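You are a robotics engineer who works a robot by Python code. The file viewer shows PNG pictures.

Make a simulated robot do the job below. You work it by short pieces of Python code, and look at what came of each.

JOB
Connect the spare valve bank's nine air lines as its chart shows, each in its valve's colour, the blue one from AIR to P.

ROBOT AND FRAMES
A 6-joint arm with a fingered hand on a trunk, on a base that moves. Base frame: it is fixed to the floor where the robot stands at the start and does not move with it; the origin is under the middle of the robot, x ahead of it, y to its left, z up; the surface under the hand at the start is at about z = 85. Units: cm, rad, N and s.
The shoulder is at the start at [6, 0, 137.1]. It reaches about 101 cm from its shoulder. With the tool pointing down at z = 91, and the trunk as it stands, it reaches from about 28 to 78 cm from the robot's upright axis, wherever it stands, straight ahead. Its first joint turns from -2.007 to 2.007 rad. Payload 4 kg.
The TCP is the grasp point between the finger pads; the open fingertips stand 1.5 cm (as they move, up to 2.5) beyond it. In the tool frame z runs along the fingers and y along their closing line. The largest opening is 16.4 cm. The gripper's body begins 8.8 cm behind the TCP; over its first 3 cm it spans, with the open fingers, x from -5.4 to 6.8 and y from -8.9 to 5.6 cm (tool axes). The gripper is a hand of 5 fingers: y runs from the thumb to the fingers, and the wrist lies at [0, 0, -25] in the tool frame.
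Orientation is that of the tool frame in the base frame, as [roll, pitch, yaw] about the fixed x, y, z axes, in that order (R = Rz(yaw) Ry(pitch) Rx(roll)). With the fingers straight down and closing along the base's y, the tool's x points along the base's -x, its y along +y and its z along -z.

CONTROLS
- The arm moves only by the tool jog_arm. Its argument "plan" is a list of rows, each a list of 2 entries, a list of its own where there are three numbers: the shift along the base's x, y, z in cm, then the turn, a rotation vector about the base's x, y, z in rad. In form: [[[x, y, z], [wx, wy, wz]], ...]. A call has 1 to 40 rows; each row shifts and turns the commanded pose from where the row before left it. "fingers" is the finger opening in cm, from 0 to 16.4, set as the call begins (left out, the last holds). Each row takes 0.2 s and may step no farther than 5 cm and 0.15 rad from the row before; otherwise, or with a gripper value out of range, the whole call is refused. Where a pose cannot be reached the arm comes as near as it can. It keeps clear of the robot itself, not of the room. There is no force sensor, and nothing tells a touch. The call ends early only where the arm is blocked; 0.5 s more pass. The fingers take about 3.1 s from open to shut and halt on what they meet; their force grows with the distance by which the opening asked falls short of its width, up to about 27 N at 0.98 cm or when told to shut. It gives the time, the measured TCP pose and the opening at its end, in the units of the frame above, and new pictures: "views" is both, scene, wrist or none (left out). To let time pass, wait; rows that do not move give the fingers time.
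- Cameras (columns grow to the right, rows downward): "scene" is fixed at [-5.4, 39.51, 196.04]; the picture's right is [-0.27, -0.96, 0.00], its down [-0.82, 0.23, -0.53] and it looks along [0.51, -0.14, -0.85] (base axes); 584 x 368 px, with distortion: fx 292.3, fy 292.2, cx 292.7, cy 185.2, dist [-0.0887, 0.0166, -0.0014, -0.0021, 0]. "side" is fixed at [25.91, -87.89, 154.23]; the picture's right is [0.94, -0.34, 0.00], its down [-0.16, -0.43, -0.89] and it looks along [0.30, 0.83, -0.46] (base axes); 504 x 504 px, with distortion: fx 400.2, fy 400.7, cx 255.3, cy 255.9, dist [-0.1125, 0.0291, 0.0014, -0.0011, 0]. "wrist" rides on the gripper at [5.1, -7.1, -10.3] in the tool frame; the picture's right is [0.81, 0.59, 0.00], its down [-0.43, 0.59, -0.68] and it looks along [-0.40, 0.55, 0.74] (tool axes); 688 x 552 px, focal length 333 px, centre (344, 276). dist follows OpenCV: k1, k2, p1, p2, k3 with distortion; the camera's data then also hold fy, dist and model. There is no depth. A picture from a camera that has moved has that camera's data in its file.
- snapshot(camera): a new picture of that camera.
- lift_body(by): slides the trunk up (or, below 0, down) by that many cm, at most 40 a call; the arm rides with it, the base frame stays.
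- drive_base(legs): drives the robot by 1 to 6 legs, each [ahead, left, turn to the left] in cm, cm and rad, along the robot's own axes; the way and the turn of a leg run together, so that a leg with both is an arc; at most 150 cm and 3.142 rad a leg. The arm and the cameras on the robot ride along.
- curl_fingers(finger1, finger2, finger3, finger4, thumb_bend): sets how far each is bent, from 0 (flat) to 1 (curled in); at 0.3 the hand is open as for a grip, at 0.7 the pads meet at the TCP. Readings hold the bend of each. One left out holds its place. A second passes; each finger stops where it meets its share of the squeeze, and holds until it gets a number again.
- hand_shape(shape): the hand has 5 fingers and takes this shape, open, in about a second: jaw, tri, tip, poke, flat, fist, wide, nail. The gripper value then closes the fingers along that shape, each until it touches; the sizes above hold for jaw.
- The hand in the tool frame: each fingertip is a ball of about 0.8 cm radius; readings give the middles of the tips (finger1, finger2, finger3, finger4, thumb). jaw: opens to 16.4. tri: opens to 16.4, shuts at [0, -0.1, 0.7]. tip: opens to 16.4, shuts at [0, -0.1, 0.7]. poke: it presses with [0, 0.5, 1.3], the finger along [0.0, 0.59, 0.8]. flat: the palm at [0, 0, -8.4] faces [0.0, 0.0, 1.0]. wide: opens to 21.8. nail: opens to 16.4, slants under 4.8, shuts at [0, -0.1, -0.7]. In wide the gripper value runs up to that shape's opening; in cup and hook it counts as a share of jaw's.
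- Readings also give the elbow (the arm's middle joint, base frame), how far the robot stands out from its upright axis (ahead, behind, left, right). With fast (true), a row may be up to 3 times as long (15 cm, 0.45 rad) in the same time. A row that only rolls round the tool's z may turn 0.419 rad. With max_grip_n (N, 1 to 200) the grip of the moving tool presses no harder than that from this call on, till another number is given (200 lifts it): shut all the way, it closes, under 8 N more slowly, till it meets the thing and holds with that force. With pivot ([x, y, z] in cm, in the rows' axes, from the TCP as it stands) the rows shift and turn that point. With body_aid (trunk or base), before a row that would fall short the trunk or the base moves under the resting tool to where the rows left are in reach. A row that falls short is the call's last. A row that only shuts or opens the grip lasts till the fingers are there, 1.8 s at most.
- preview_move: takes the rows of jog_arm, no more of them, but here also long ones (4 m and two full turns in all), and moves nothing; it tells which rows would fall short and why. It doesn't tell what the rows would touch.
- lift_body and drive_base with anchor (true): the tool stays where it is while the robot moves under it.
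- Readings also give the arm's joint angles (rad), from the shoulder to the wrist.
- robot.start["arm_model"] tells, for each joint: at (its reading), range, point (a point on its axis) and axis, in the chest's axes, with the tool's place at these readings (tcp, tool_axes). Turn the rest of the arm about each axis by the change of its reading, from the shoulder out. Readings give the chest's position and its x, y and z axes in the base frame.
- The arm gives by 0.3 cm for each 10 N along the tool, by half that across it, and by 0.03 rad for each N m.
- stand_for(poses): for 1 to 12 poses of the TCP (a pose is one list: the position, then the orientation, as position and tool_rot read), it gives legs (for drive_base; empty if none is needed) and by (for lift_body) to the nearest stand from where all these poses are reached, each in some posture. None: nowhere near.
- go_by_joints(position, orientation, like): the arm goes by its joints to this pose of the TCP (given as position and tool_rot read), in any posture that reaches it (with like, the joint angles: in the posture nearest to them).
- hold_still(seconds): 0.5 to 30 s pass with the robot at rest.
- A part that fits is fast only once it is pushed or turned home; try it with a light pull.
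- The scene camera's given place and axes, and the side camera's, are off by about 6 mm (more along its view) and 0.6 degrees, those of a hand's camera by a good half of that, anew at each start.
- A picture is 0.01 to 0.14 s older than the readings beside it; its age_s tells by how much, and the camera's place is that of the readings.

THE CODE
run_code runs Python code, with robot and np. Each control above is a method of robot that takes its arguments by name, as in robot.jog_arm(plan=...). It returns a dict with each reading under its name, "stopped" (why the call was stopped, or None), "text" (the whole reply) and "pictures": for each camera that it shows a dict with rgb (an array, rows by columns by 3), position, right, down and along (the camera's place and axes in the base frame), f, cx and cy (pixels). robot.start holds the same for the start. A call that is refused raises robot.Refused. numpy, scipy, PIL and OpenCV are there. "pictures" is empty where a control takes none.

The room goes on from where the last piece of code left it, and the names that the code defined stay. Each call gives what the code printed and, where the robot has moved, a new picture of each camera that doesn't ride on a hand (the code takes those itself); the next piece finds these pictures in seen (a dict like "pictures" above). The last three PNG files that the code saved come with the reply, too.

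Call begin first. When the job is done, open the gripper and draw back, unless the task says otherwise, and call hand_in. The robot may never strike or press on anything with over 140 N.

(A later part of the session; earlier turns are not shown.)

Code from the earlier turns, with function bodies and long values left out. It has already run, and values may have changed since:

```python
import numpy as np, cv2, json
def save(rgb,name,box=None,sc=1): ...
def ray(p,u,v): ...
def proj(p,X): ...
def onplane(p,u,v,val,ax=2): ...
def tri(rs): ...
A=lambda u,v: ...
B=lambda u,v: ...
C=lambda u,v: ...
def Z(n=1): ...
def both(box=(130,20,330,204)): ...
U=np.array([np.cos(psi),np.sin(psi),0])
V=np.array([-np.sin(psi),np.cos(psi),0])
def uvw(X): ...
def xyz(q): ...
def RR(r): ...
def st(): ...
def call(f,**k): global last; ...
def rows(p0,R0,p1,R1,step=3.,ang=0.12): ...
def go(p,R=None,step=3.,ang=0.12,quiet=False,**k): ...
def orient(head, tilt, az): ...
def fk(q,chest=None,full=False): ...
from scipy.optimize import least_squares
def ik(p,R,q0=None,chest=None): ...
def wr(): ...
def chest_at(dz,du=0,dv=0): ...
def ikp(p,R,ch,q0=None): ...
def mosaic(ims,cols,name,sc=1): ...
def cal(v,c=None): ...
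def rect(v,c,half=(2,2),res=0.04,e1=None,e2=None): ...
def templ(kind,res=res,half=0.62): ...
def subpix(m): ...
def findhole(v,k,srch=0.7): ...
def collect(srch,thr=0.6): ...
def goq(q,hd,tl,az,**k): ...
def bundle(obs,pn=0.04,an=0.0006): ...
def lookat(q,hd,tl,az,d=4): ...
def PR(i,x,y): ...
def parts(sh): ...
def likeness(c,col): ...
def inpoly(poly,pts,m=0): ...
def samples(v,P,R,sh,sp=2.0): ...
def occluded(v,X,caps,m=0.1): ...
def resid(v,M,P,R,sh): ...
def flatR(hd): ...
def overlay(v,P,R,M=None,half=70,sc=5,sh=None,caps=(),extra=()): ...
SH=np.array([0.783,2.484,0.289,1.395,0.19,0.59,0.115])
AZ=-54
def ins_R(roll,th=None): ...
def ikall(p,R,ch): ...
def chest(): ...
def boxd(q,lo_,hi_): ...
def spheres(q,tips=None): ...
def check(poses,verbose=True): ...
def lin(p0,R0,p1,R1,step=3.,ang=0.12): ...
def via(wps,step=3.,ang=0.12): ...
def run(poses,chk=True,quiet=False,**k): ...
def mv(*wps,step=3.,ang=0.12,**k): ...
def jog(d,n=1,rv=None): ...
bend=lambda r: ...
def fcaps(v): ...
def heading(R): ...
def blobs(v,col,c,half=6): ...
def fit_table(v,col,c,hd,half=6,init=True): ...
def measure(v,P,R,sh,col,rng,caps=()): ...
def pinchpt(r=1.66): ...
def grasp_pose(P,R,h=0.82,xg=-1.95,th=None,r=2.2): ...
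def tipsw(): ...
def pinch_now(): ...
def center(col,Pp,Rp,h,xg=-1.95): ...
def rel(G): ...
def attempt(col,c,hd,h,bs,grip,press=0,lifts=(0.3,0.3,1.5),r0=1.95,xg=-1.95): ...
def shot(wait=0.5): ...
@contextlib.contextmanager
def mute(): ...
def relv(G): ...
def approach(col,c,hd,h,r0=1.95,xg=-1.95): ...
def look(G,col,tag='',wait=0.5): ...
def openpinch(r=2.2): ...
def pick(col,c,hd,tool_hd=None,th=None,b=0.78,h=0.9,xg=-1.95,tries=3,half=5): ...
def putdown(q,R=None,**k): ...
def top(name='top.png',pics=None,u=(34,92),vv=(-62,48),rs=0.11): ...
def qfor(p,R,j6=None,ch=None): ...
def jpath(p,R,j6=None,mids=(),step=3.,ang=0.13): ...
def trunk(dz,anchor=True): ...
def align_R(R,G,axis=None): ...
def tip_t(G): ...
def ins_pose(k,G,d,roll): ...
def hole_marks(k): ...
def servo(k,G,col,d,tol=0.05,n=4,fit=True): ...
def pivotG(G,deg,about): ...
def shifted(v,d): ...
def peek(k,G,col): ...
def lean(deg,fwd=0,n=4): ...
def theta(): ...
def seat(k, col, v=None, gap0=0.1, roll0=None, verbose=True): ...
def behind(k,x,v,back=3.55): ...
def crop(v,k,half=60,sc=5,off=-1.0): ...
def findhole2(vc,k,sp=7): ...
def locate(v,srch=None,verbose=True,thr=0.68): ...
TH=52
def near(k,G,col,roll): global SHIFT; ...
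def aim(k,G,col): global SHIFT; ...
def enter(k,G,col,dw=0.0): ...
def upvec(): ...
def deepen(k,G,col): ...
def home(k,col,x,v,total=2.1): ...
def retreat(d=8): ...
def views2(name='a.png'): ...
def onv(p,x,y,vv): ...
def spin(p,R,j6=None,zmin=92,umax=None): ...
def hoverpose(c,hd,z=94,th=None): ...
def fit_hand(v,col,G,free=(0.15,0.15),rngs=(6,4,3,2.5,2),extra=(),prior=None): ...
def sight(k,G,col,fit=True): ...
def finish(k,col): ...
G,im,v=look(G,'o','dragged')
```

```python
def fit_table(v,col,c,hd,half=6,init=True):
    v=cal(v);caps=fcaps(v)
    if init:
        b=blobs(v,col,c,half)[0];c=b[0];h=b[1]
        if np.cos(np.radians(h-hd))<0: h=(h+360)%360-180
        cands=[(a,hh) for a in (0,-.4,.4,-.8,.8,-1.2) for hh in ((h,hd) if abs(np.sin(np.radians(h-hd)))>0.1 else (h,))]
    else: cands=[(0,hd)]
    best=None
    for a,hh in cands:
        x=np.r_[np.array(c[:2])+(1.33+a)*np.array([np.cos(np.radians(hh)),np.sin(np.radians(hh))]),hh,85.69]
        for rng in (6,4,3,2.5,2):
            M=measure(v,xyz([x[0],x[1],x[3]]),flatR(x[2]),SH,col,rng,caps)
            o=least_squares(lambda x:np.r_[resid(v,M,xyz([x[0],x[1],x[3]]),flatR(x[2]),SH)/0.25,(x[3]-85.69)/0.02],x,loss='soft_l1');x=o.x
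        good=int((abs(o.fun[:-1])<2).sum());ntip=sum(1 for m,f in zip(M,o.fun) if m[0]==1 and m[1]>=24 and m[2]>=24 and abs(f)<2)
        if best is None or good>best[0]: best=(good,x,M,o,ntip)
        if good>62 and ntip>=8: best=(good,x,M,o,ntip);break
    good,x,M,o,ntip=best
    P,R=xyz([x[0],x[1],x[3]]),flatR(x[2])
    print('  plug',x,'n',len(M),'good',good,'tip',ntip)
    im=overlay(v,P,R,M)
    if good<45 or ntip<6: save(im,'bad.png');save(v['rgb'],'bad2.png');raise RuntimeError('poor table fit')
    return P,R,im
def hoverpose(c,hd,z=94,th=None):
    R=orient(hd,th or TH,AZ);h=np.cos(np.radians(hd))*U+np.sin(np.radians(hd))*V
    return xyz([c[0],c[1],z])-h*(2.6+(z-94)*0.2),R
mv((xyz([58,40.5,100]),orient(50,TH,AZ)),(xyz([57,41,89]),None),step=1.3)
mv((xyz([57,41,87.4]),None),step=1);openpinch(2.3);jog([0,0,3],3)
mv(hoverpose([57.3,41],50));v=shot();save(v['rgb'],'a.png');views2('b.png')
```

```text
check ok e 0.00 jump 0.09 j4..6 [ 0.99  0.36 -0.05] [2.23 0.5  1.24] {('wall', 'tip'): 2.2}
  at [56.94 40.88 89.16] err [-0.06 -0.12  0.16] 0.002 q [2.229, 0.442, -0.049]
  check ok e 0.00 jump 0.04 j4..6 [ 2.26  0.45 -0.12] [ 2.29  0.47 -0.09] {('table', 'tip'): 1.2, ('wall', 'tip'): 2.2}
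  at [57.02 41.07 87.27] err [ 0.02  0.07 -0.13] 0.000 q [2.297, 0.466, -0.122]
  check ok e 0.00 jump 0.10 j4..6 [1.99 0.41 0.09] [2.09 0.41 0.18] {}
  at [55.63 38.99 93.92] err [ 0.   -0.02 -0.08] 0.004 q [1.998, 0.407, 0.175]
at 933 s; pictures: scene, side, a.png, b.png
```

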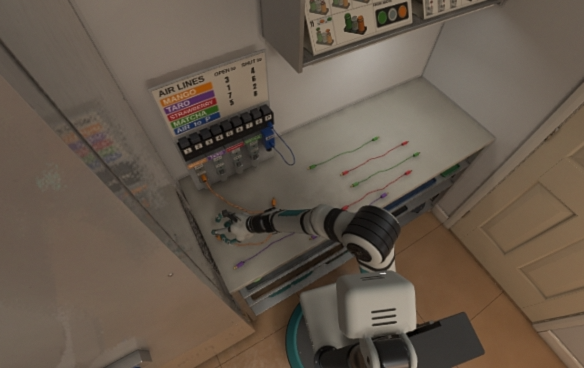

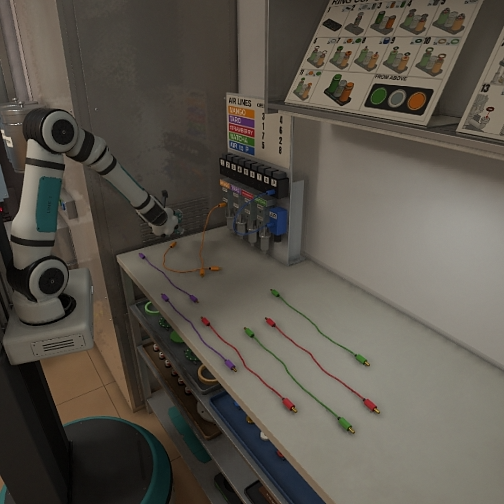

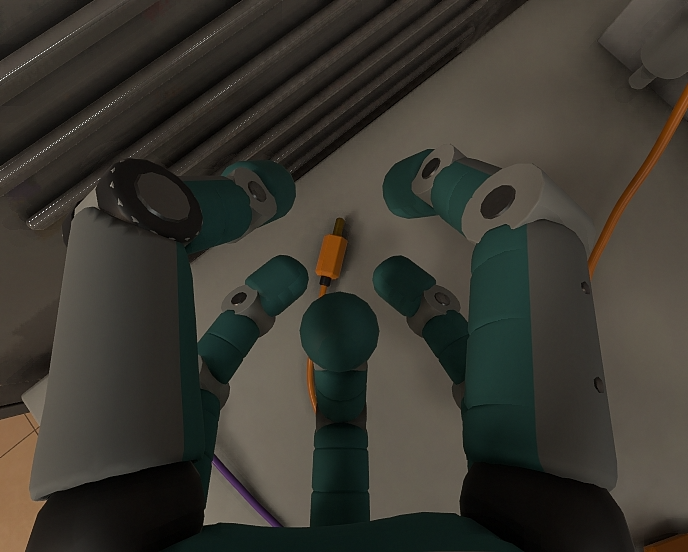

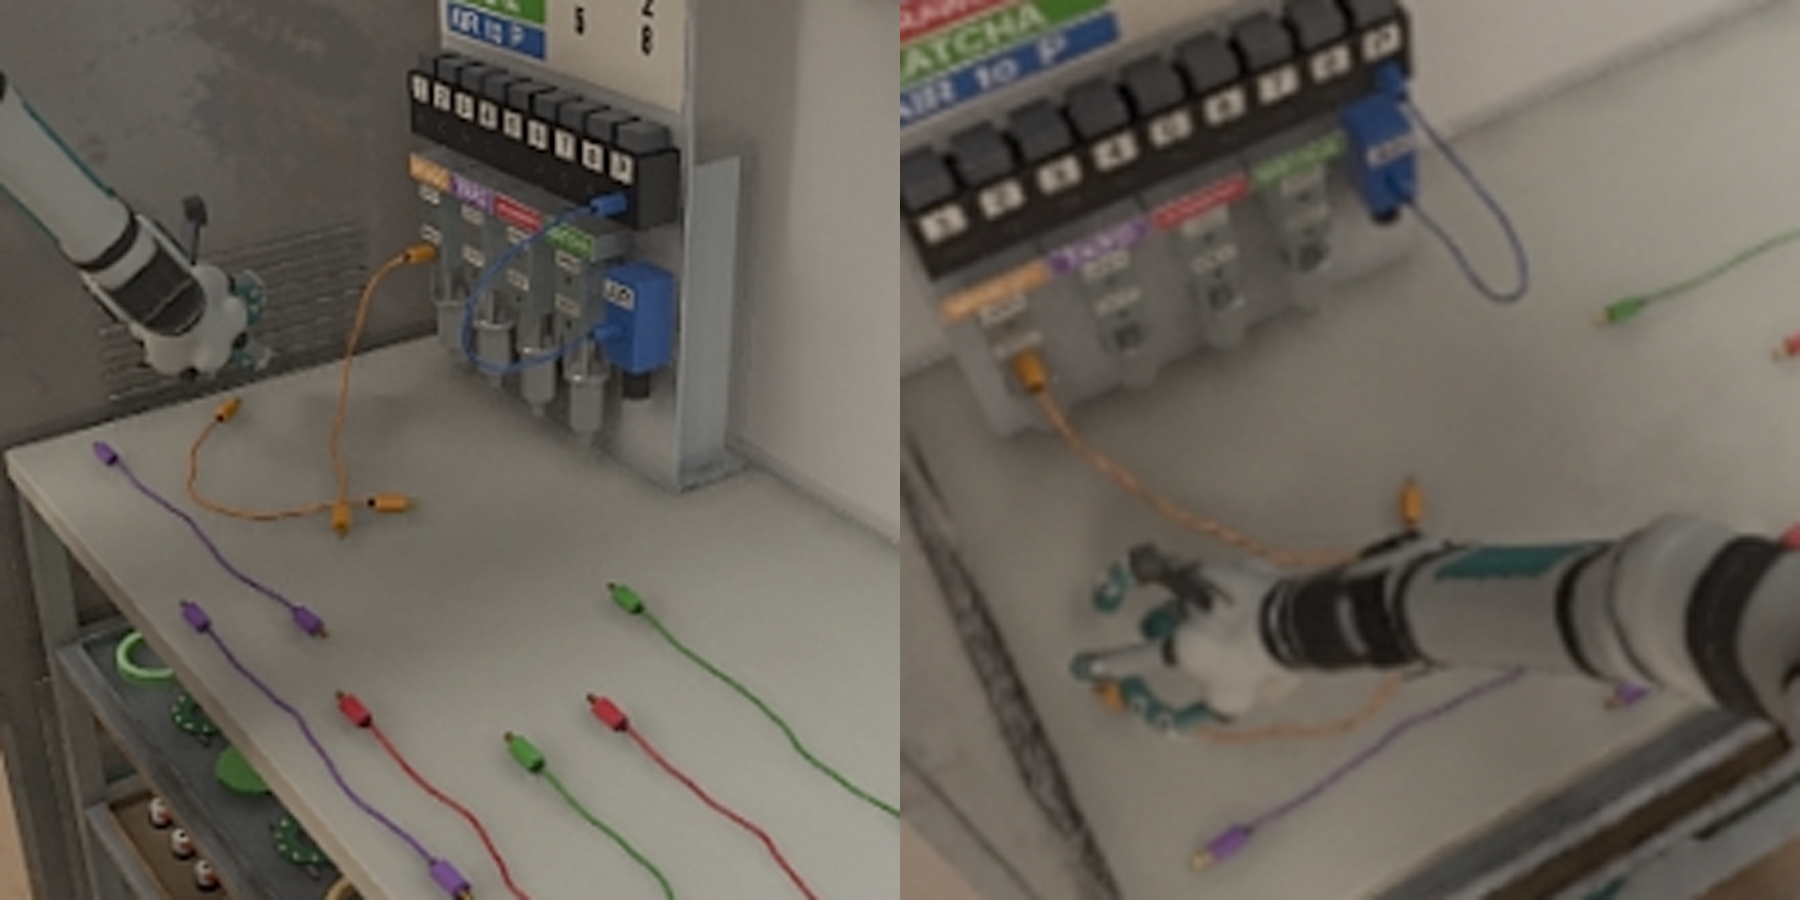

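```python
G=pick('o',[57.5,41.3],40,tool_hd=45)
mv((xyz([60,41,100]),orient(50,TH,AZ)),(xyz([64,40.5,111]),None),step=1.3,ang=0.08);G,im,v=look(G,'o','dragged')
mv((xyz([66,38,106]),None),step=1.3)
trunk(-45)
G=near('oO',G,'o',-38)
top()
```

```text
plug [57.95 42.31 36.51 85.71] n 70 good 69 tip 16
    open [-1.96  1.69  0.04  0.27]
    closed along,side,above,pitch [-1.97  1.04  0.5  -0.43] plug z 86.01 tip h [1.57 1.51] 0.7 0.7
    lifted along,side,above,pitch [-1.92  1.03  0.42  1.17] plug z 87.62 tip h [2.98 2.87] 0.7 0.7
  check ok e 0.00 jump 0.10 j4..6 [ 0.94  0.34 -0.15] [2.41 0.5  1.31] {('wall', 'tip'): 2.2}
  at [ 63.86  40.57 111.17] err [-0.14  0.07  0.17] 0.006 q [0.927, 0.501, 1.325]
    dragged along,side,above,pitch [-1.99  1.02  0.35  3.67] plug z 110.39 tip h [25.64 25.67] 0.7 0.7
  check ok e 0.00 jump 0.05 j4..6 [0.97 0.49 1.06] [1.13 0.5  1.27] {}
  at [ 66.1   37.9  105.97] err [ 0.1  -0.1  -0.03] 0.000 q [1.127, 0.494, 1.059]
  check ok e 0.00 jump 0.18 j4..6 [0.56 0.23 1.56] [0.84 0.64 2.69] {}
  at [ 68.41  36.75 104.12] err [ 0.18  0.14 -0.12] 0.008 q [0.55, 0.218, 2.698]
    holes pS:0.96 oO:0.95 res 0.05 shift [-0.05 -0.12  0.07]
    tip-hole [-6.89  0.13 -0.05] yaw -2.0 pitch 3.0 grip [-2.02  1.02  0.65  6.91] tip_t [ 1.1  -1.26  3.32] | free [0.2  4.07] [ 1.18 -1.37  3.05]
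  check ok e 0.00 jump 0.06 j4..6 [0.59 0.26 2.63] [0.61 0.35 2.65] {}
  at [ 72.31  36.34 104.46] err [ 0.03 -0.19  0.06] 0.004 q [0.609, 0.361, 2.628]
    holes pO:0.96 pS:0.94 oO:0.94 res 0.31 shift [-0.04  0.04  0.07]
    tip-hole [-3.01 -0.01  0.01] yaw -0.6 pitch 0.1 grip [-2.03  1.02  0.69  7.45] tip_t [ 1.1  -1.26  3.33] | free [0.66 7.51] [ 1.11 -1.27  3.3 ]
at 959 s; pictures: scene, side, a.png, b.png, top.png
```

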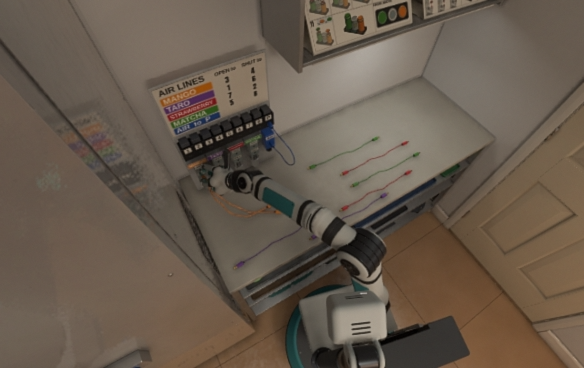

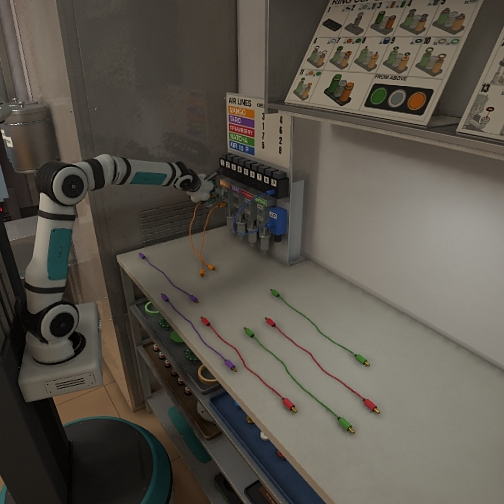

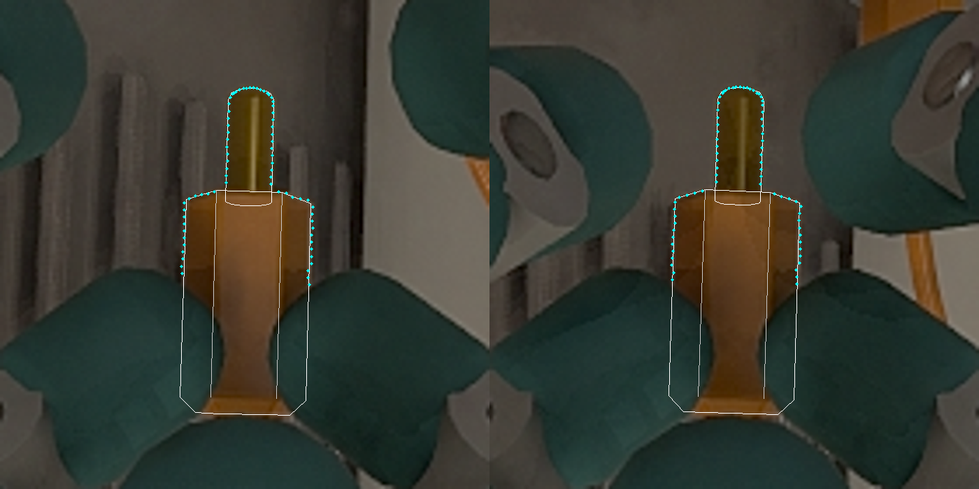

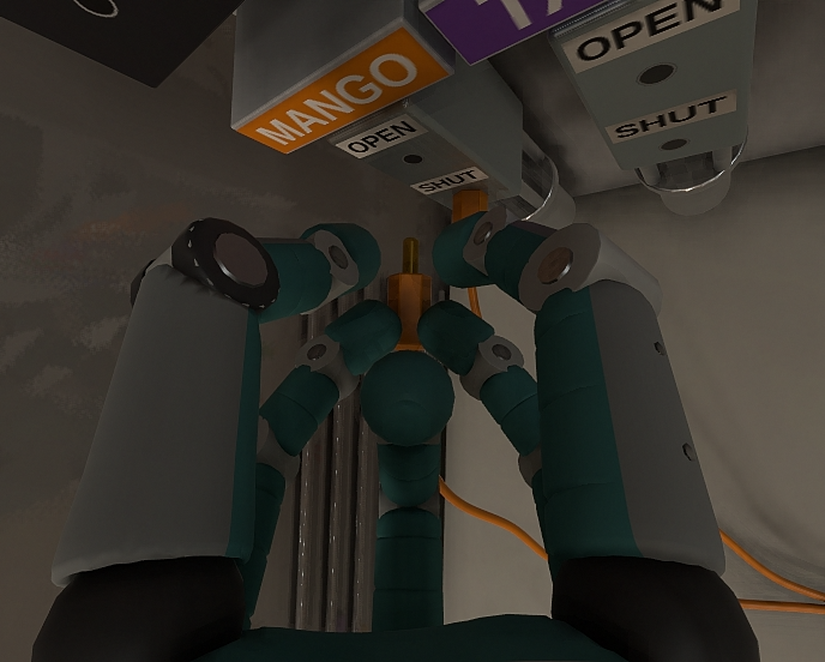

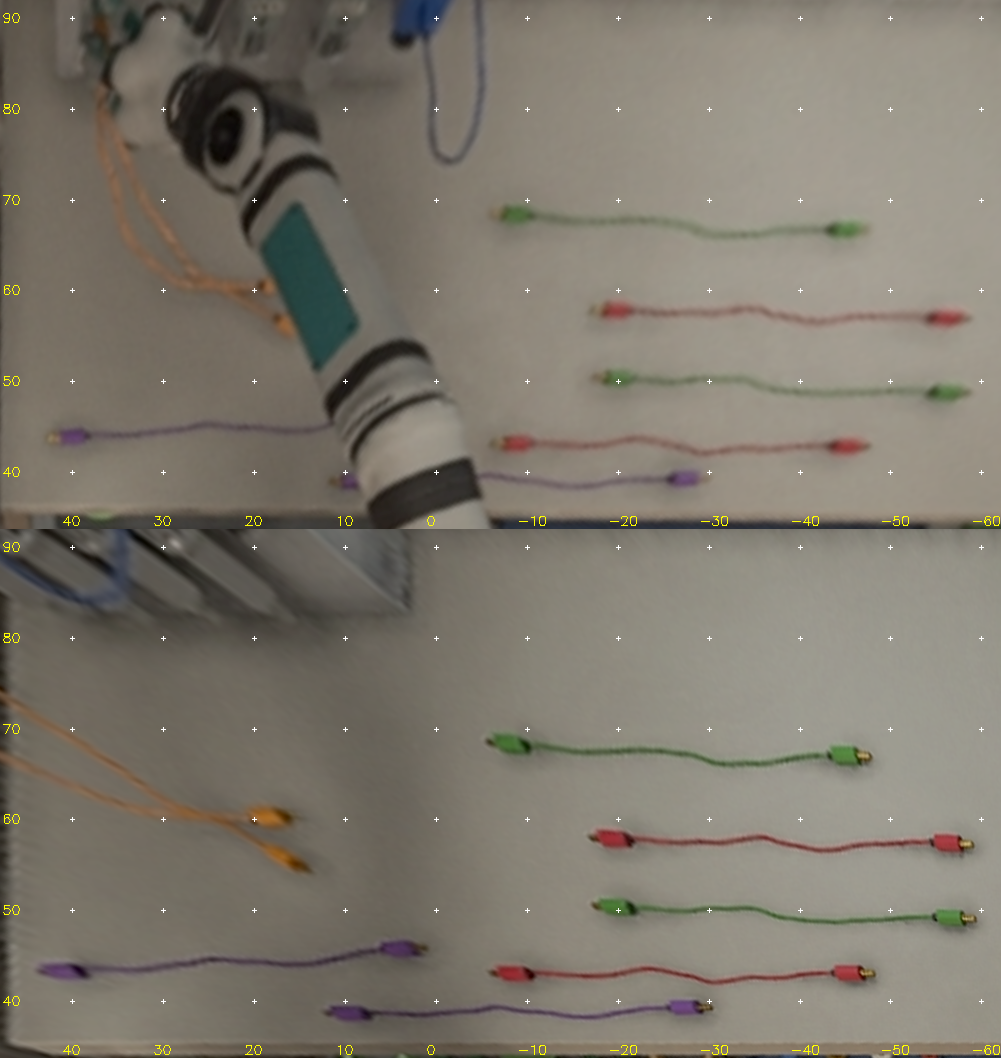

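```python
e=enter('oO',G,'o')
```

```text
tip-hole [-3.02 -0.01  0.02] holes 3 shift [-0.04  0.03  0.07]
    tip-hole [-1.32  0.05 -0.03] holes 4 shift [-0.05 -0.01  0.1 ]
    tip-hole [-0.58  0.01 -0.08] holes 4 shift [-0.02 -0.01 -0.02]
    tip-hole [ 0.41 -0.03 -0.05] holes 3 shift [-0.06 -0.06  0.02]
    tips [0.69, 0.9, 0.41] [-0.98, -0.31, 0.49] theta 44.9
at 964 s; pictures: scene, side, a.png
```

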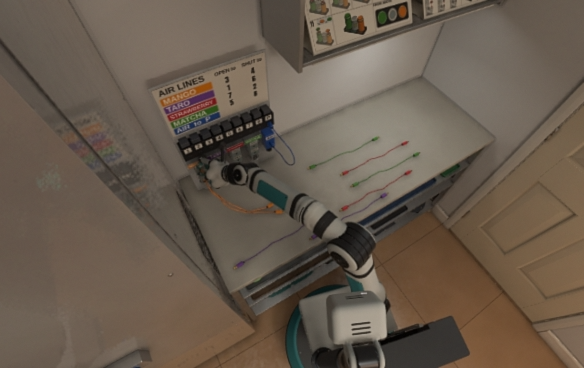

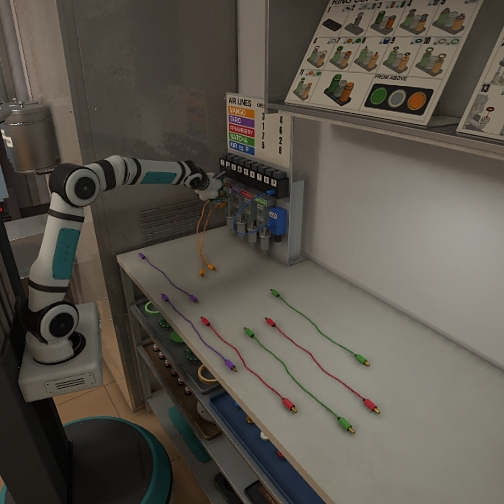

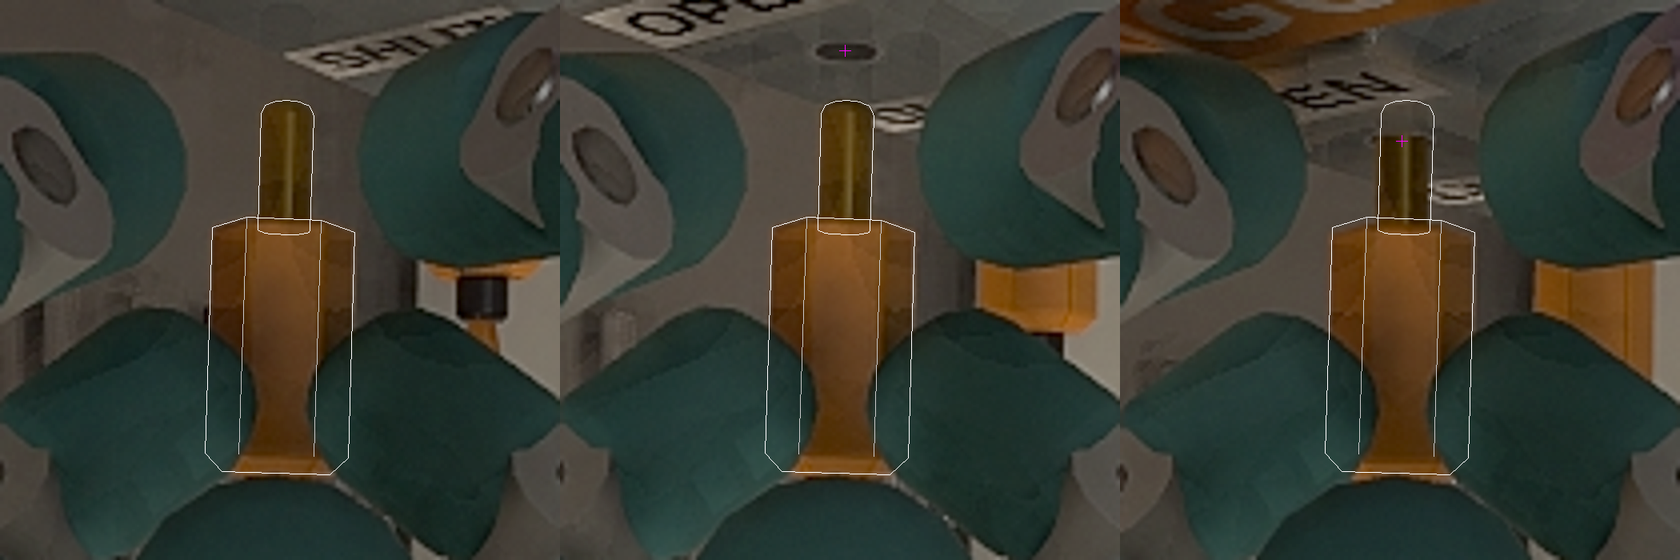

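```python
x=finish('oO','o')
if abs(x[0])<0.12:
    retreat(9);trunk(-32)
    mv((xyz([57,24,114]),orient(40,35,AZ)))
    spin(xyz([55,14,110]),orient(-70,40,AZ),-1.3)
    trunk(-14)
    mv(hoverpose([58,16],-85,102))
    v=shot();save(v['rgb'],'a.png',None,1.4);views2('b.png')
```

```text
pinch [-2.54 -0.35  0.28] theta 48.0
    holes 1:0.86 pO:0.97 pS:0.84 res 0.36 shift [-0.05  0.   -0.01]
    seat gap 0.66 off [-0.01  0.04] roll,pitch,yaw [38.96 -0.51  1.15] n 73
    to behind [-0.32  0.47 -0.55]
    clamp [-4.31 -0.32  0.41]
    cmd 0.9 pinch [-3.84 -0.09  0.16] tcp [ 0.54  0.16 -0.14]
    cmd 1.4 pinch [-3.57 -0.14  0.24] tcp [ 0.83  0.07 -0.02]
    cmd 1.8 pinch [-3.51 -0.12  0.12] tcp [ 0.99  0.08 -0.03]
    cmd 2.1 pinch [-3.38 -0.27  0.37] tcp [ 1.16 -0.05  0.27]
    holes 1:0.85 pO:0.97 pS:0.81 res 0.71 shift [-0.03  0.05  0.04]
    seat gap 0.07 off [-0.08  0.13] roll,pitch,yaw [40.46  2.96  2.91] n 69
  check ok e 0.00 jump 0.21 j4..6 [0.42 0.29 1.76] [1.12 0.83 1.98] {}
  at [ 57.06  23.72 114.02] err [ 0.06 -0.28  0.02] 0.006 q [0.422, 0.826, 1.759]
  check ok e 0.00 jump 0.11 j4..6 [-0.71  0.85 -1.9 ] [0.39 1.36 1.65] {}
  at [ 55.04  14.08 109.87] err [ 0.04  0.08 -0.13] 0.006 q [-0.709, 1.363, -1.904]
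  check ok e 0.00 jump 0.12 j4..6 [-0.83  1.13 -1.5 ] [-0.8   1.37 -1.31] {('wall', 'wrist'): 1.1}
  at [ 57.51  20.44 101.9 ] err [-0.12  0.26 -0.1 ] 0.008 q [-0.798, 1.365, -1.302]
at 1004 s; pictures: scene, side, c.png, a.png, b.png
```

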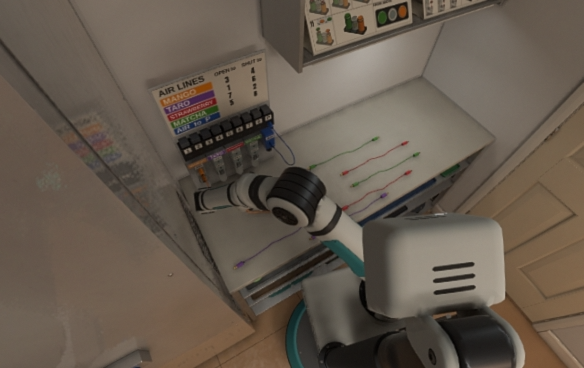

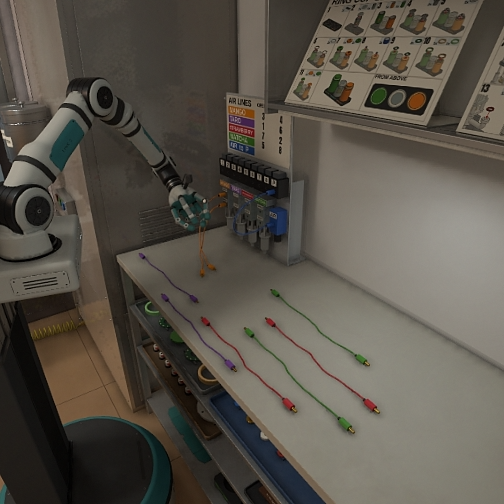

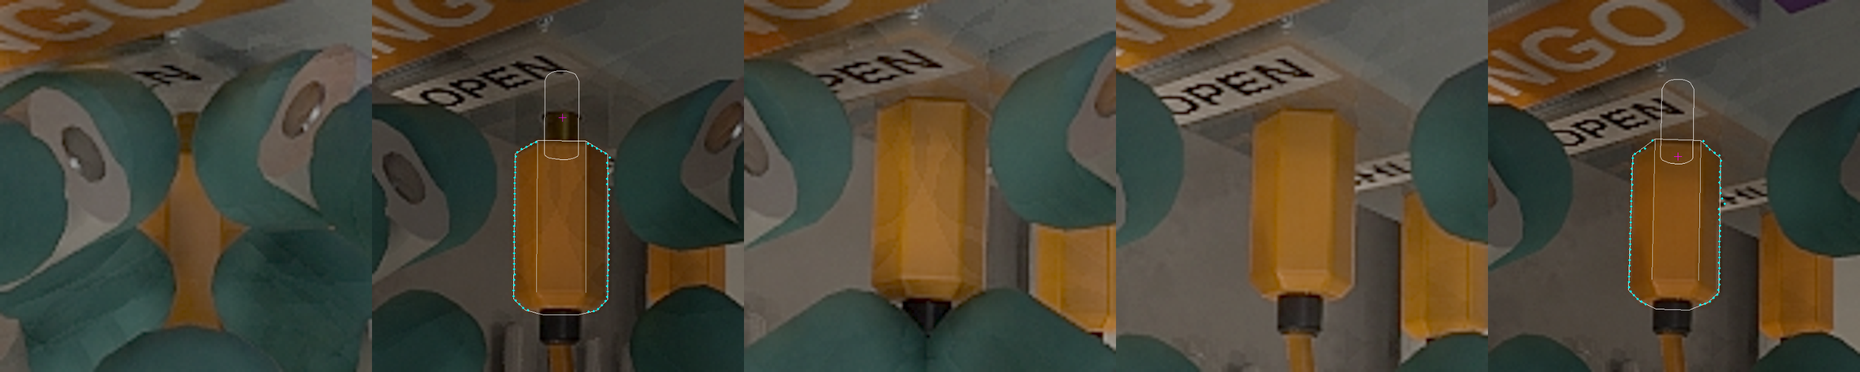

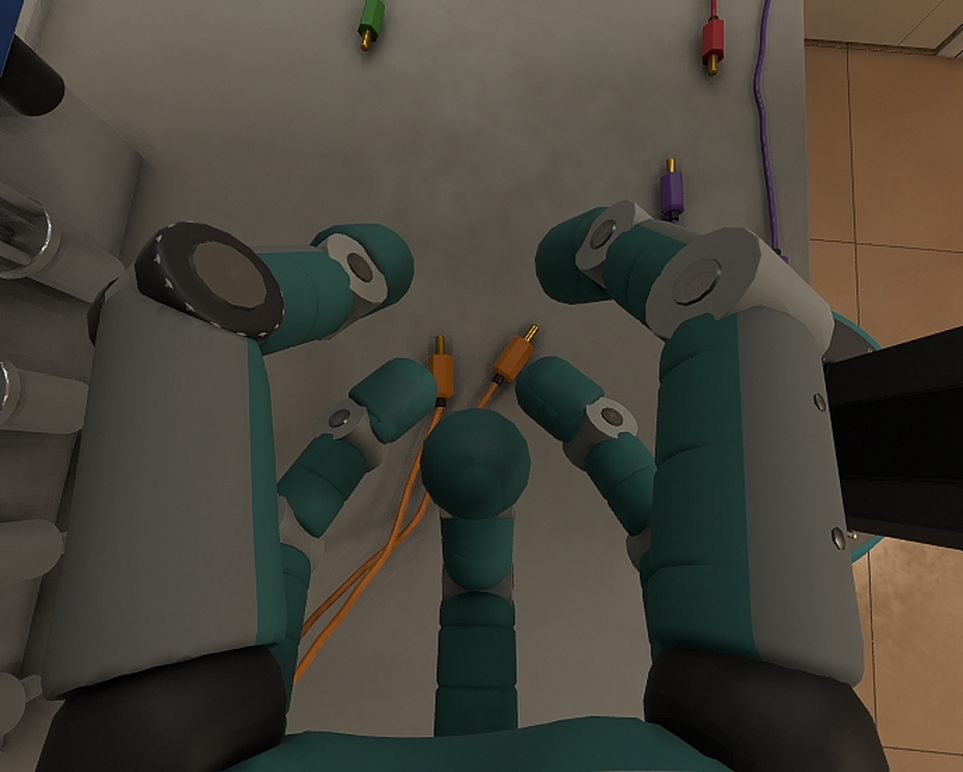

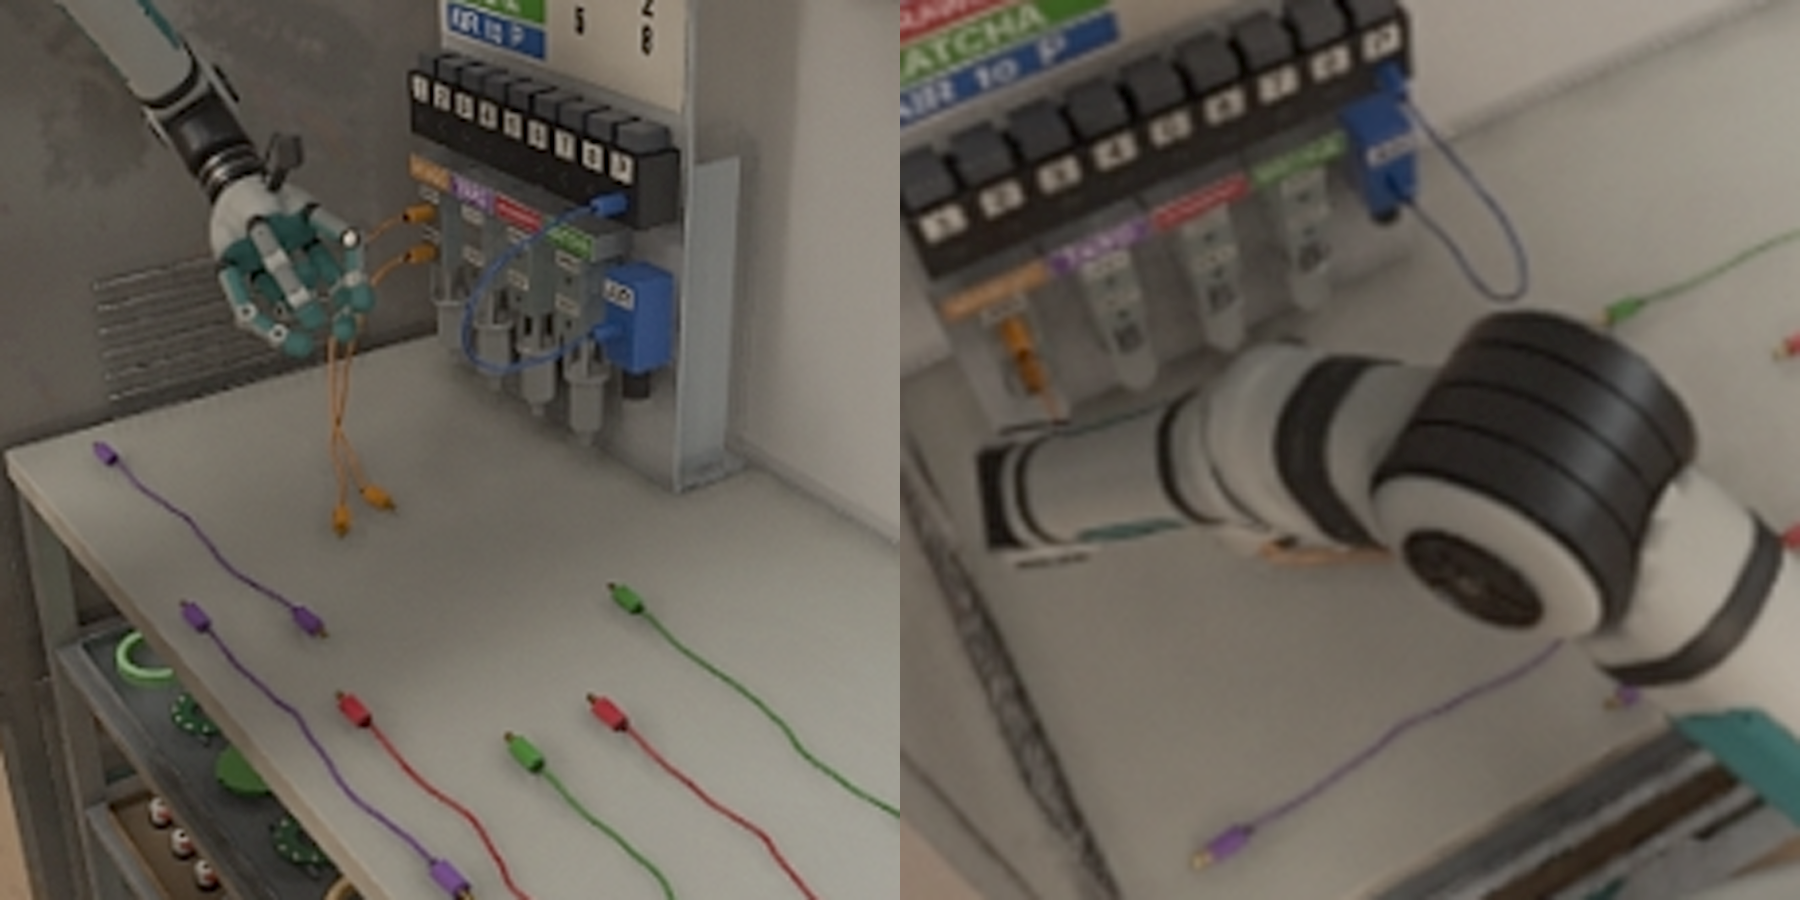

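```python
mv(hoverpose([60.3,17.8],-76,96))
G=pick('o',[60.3,17.8],-87,tool_hd=-76,half=3)
mv((xyz([61,19,98]),None),(xyz([64,26,110]),orient(-40,TH,AZ)),step=1.5,ang=0.08);G,im,v=look(G,'o','up')
G=near('3',G,'o',12)
views2('c.png')
```

```text
check ok e 0.00 jump 0.05 j4..6 [-0.92  1.22 -1.3 ] [-0.84  1.31 -1.28] {('wall', 'wrist'): 0.9}
  at [59.47 20.67 96.12] err [-0.1  -0.04  0.12] 0.005 q [-0.915, 1.229, -1.285]
  plug [ 60.31  16.01 -83.47  85.71] n 74 good 74 tip 16
    open [-2.11  1.73  0.3  -0.04]
    closed along,side,above,pitch [-1.96  1.09  0.33  4.46] plug z 86.40 tip h [1.5  1.53] 0.7 0.7
    lifted along,side,above,pitch [-2.    1.09  0.69  6.97] plug z 87.98 tip h [3.39 3.42] 0.7 0.7
  check ok e 0.00 jump 0.04 j4..6 [-1.21  0.95 -1.62] [-0.93  1.23 -1.23] {('wall', 'wrist'): 1.7}
  at [ 63.97  25.93 110.04] err [-0.03 -0.07  0.04] 0.002 q [-1.204, 0.955, -1.623]
    up along,side,above,pitch [-1.98  1.07  0.72 12.67] plug z 109.33 tip h [24.67 24.57] 0.7 0.7
  check ok e 0.00 jump 0.14 j4..6 [-1.21  0.59 -2.64] [-0.93  0.91 -1.69] {}
  at [ 68.28  30.67 113.91] err [0.04 0.05 0.01] 0.006 q [-0.918, 0.586, -2.644]
    holes 7:0.76 6:0.73 5:0.74 4:0.79 3:0.83 gS:0.73 rO:0.82 pO:0.91 res 0.97 shift [ 0.01  0.   -0.06]
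    tip-hole [-6.91  0.23 -0.08] yaw 0.2 pitch 0.6 grip [-1.97  1.07  0.69 13.38] tip_t [ 1.26 -1.58  3.03] | free [ 0.63 12.95] [ 1.27 -1.59  3.  ]
  check ok e 0.00 jump 0.05 j4..6 [-0.89  0.59 -2.76] [-0.84  0.61 -2.69] {}
  at [ 72.27  30.61 113.88] err [ 0.03  0.   -0.06] 0.007 q [-0.85, 0.607, -2.756]
    holes 7:0.76 5:0.78 4:0.80 3:0.78 2:0.84 1:0.82 res 0.33 shift [-0.    0.01  0.07]
    tip-hole [-3.04  0.05 -0.03] yaw 0.1 pitch -1.2 grip [-1.97  1.07  0.68 11.79] tip_t [ 1.22 -1.54  3.09] | free [ 0.57 10.78] [ 1.23 -1.55  3.04]
at 1026 s; pictures: scene, side, a.png, b.png, c.png
```

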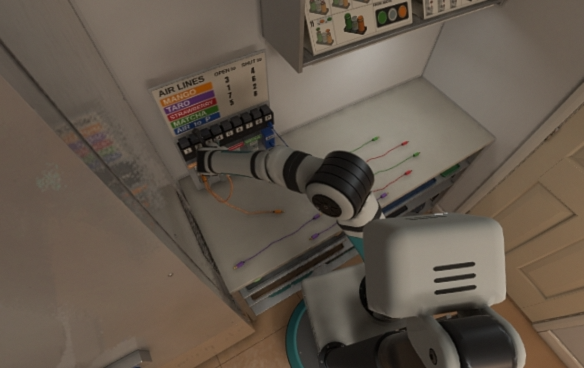

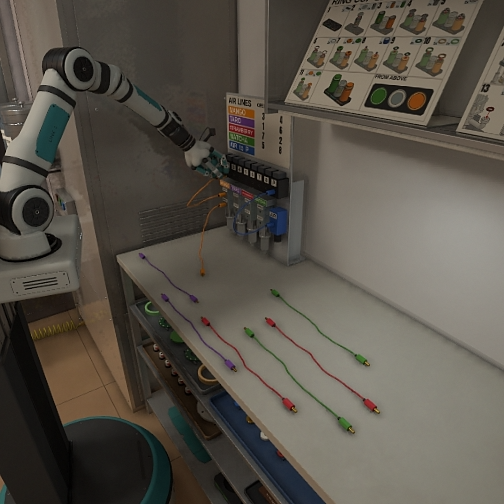

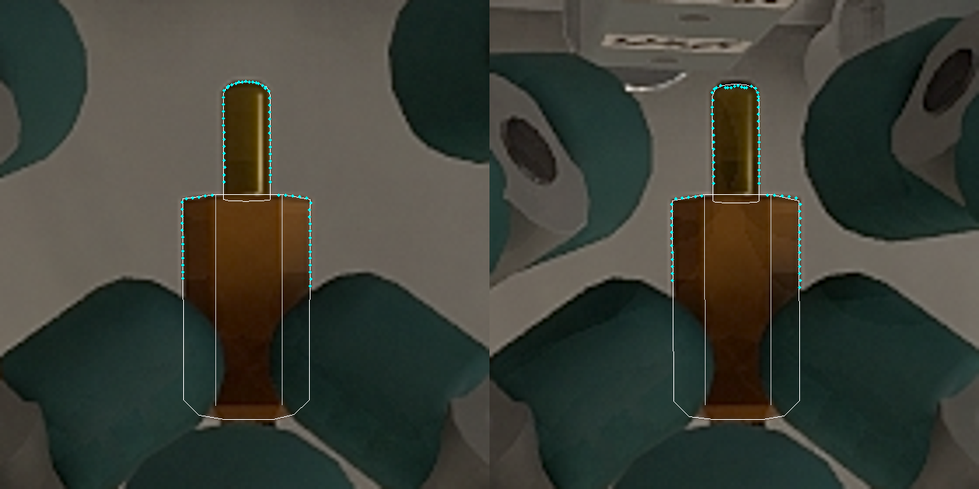

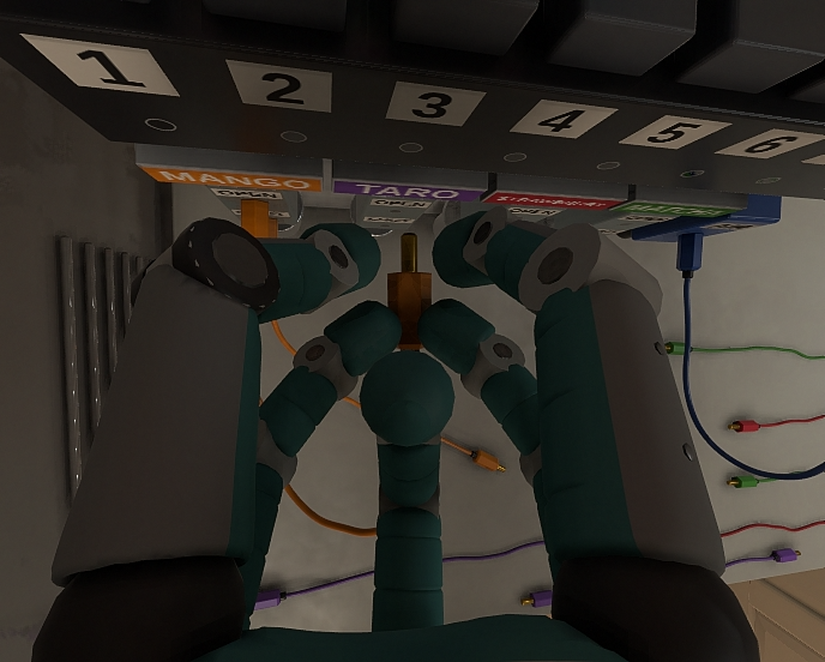

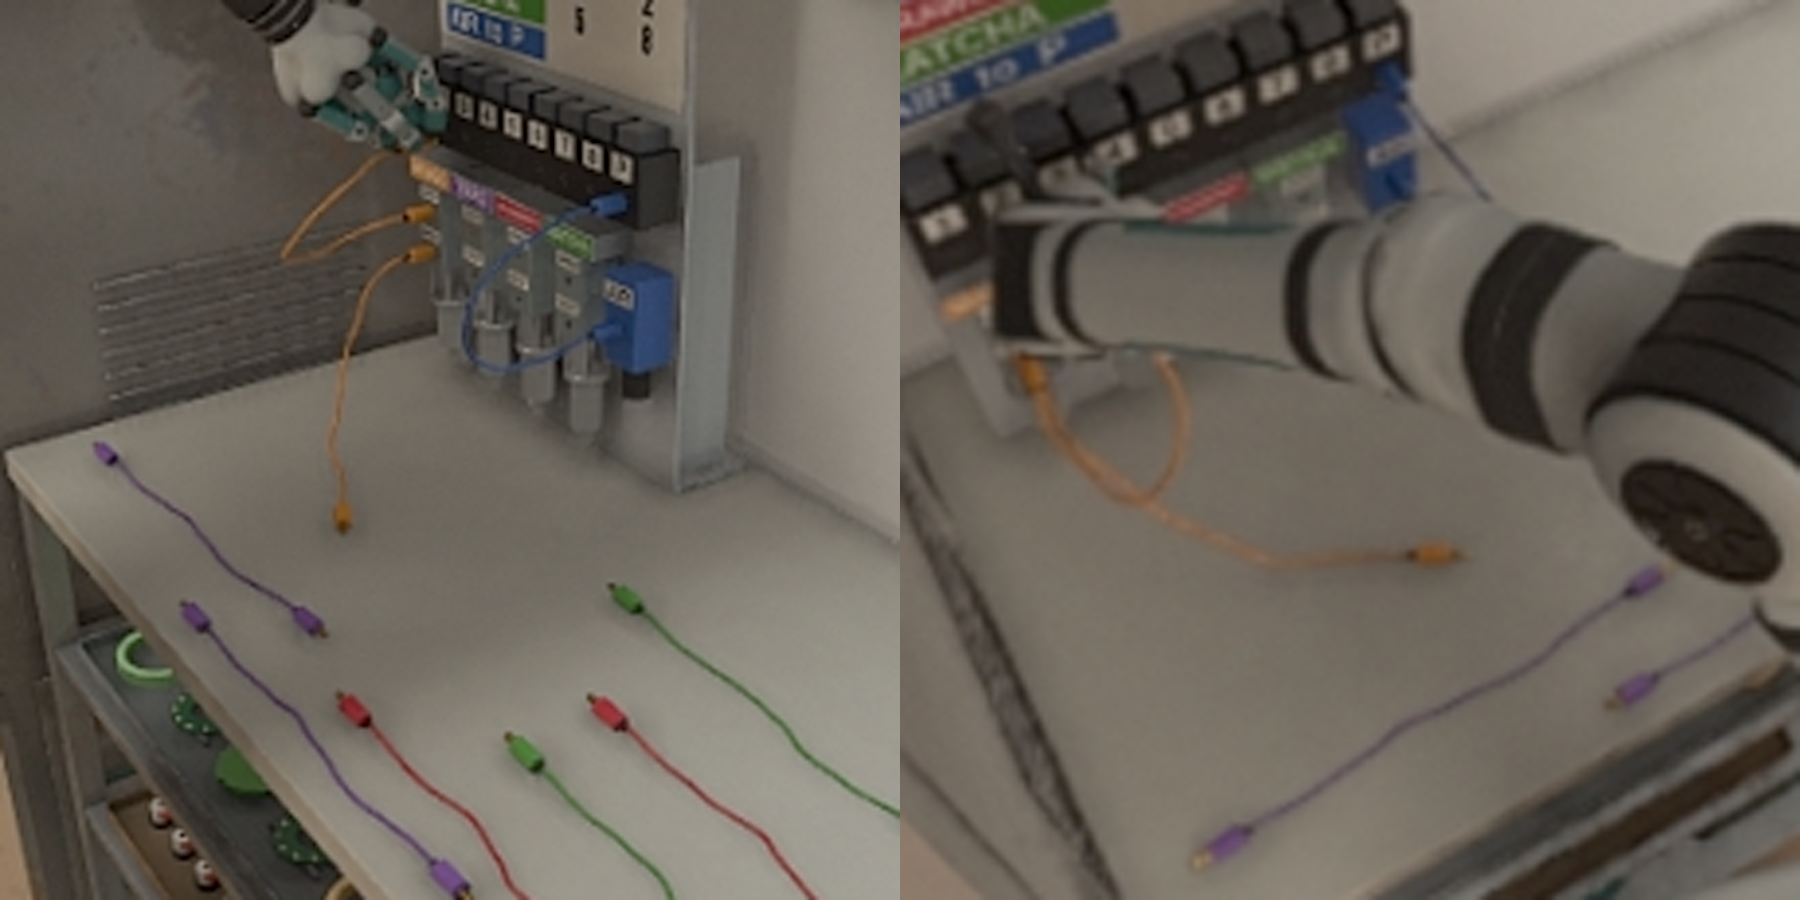

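```python
e=enter('3',G,'o')
```

```text
tip-hole [-3.05  0.05 -0.03] holes 7 shift [-0.    0.01  0.07]
    tip-hole [-1.33 -0.05 -0.03] holes 5 shift [-0.05 -0.03 -0.06]
    tip-hole [-0.51 -0.02  0.04] holes 3 shift [ 0.02  0.03 -0.04]
    tip-hole [0.33 0.12 0.01] holes 0 shift [-0.    0.01 -0.02]
    tips [0.85, 0.81, 0.34] [-0.91, -0.42, 0.45] theta 39.0
at 1031 s; pictures: scene, side, a.png
```

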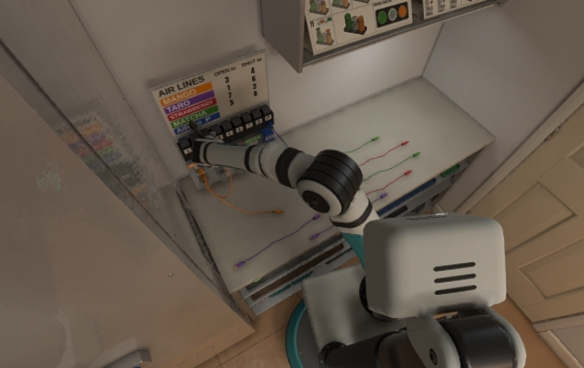

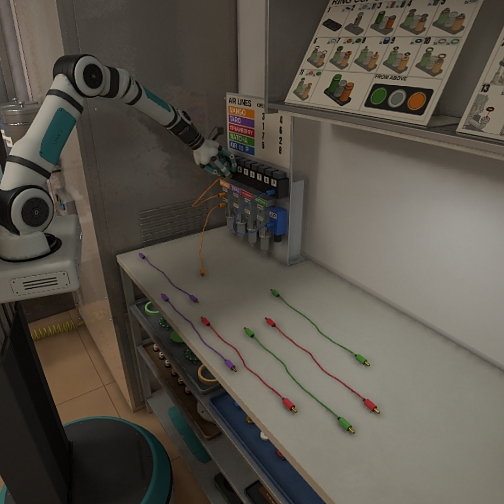

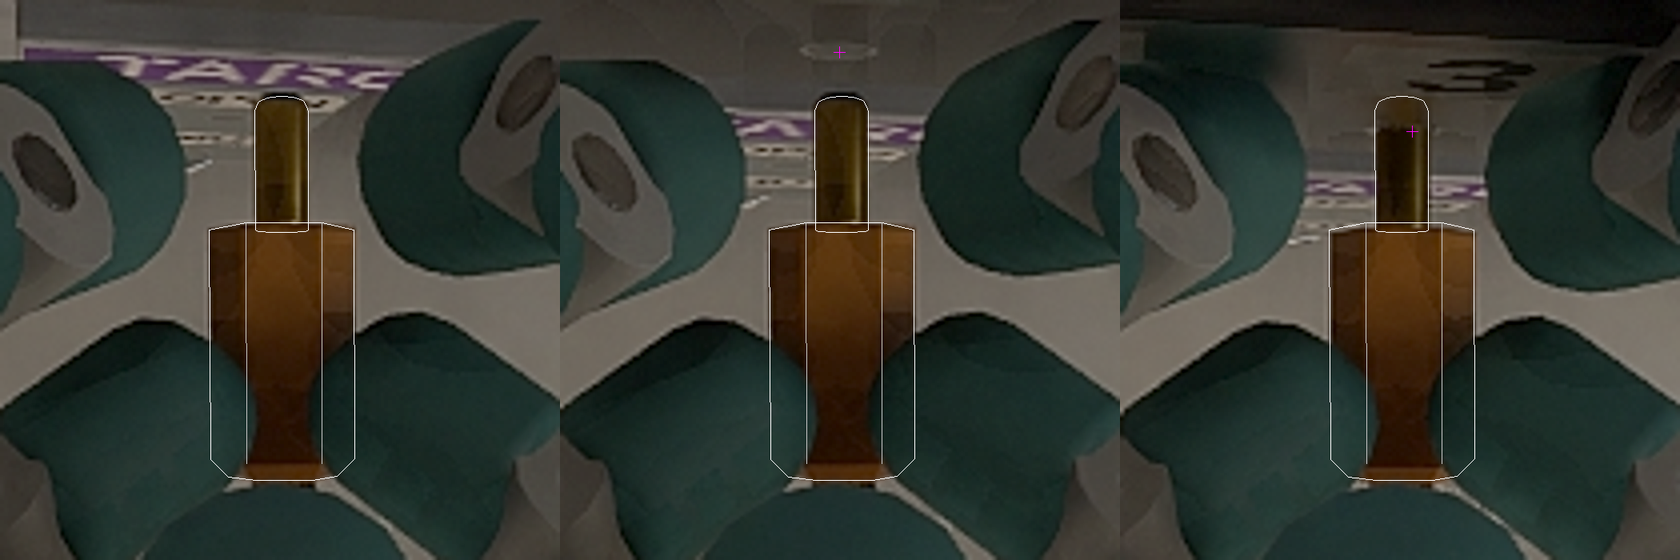

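```python
x=finish('3','o')
if abs(x[0])<0.12:
    retreat(10)
    mv((xyz([55,16,118]),orient(-60,45,AZ)))
    views2('b.png')
    for dz in (0,-8,-14):
        for th in (52,45):
            print(dz,th,[(hd,[np.round(q[4:],2).tolist() for q in ikall(xyz([56,16.5,86.5]),orient(hd,th,AZ),chest_at(dz,0,10))]) for hd in (-88,-96,-104,-112)])
```

```text
pinch [-2.35  0.2   0.5 ] theta 48.0
    holes 7:0.75 1:0.78 res 0.06 shift [-0.04 -0.02 -0.01]
    seat gap 0.52 off [-0.05  0.01] roll,pitch,yaw [-14.42  -0.35   1.19] n 65
    to behind [-0.09 -0.24 -0.82]
    clamp [-4.23  0.1   0.33]
    cmd 0.9 pinch [-3.73 -0.07  0.11] tcp [ 0.62 -0.09 -0.04]
    cmd 1.4 pinch [-3.66  0.02  0.17] tcp [0.75 0.02 0.13]
    cmd 1.8 pinch [-3.54  0.09  0.42] tcp [0.94 0.16 0.4 ]
    cmd 2.1 pinch [-3.57  0.01  0.34] tcp [1.   0.07 0.43]
    holes 7:0.81 res 0.01 shift [-0.01  0.01 -0.02]
    seat gap -0.02 off [0.07 0.27] roll,pitch,yaw [-16.67  -4.08   0.51] n 67
  check ok e 0.00 jump 0.13 j4..6 [-1.08  0.68 -2.47] [-0.9   1.13 -1.72] {}
  at [ 54.84  16.11 118.48] err [-0.16  0.11  0.48] 0.007 q [-0.892, 1.148, -1.719]
0 52 [(-88, [[-0.87, 1.17, -1.07]]), (-96, [[-0.76, 1.25, -1.08]]), (-104, [[-0.66, 1.35, -1.09]]), (-112, [])]
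0 45 [(-88, [[-0.84, 1.03, -1.08]]), (-96, [[-0.73, 1.11, -1.09]]), (-104, [[-0.63, 1.19, -1.08]]), (-112, [[-0.55, 1.28, -1.06]])]
-8 52 [(-88, [[-0.86, 1.18, -1.08]]), (-96, [[-0.76, 1.26, -1.09]]), (-104, [[-0.66, 1.35, -1.09]]), (-112, [])]
-8 45 [(-88, [[-0.83, 1.05, -1.11]]), (-96, [[-0.72, 1.13, -1.11]]), (-104, [[-0.63, 1.21, -1.1]]), (-112, [[-0.54, 1.29, -1.07]])]
-14 52 [(-88, [[-0.85, 1.21, -1.12]]), (-96, [[-0.75, 1.29, -1.12]]), (-104, [[-0.66, 1.37, -1.11]]), (-112, [])]
-14 45 [(-88, [[-0.8, 1.09, -1.16]]), (-96, [[-0.71, 1.17, -1.15]]), (-104, [[-0.62, 1.24, -1.12]]), (-112, [[-0.54, 1.32, -1.09]])]
at 1057 s; pictures: scene, side, c.png, b.png
```

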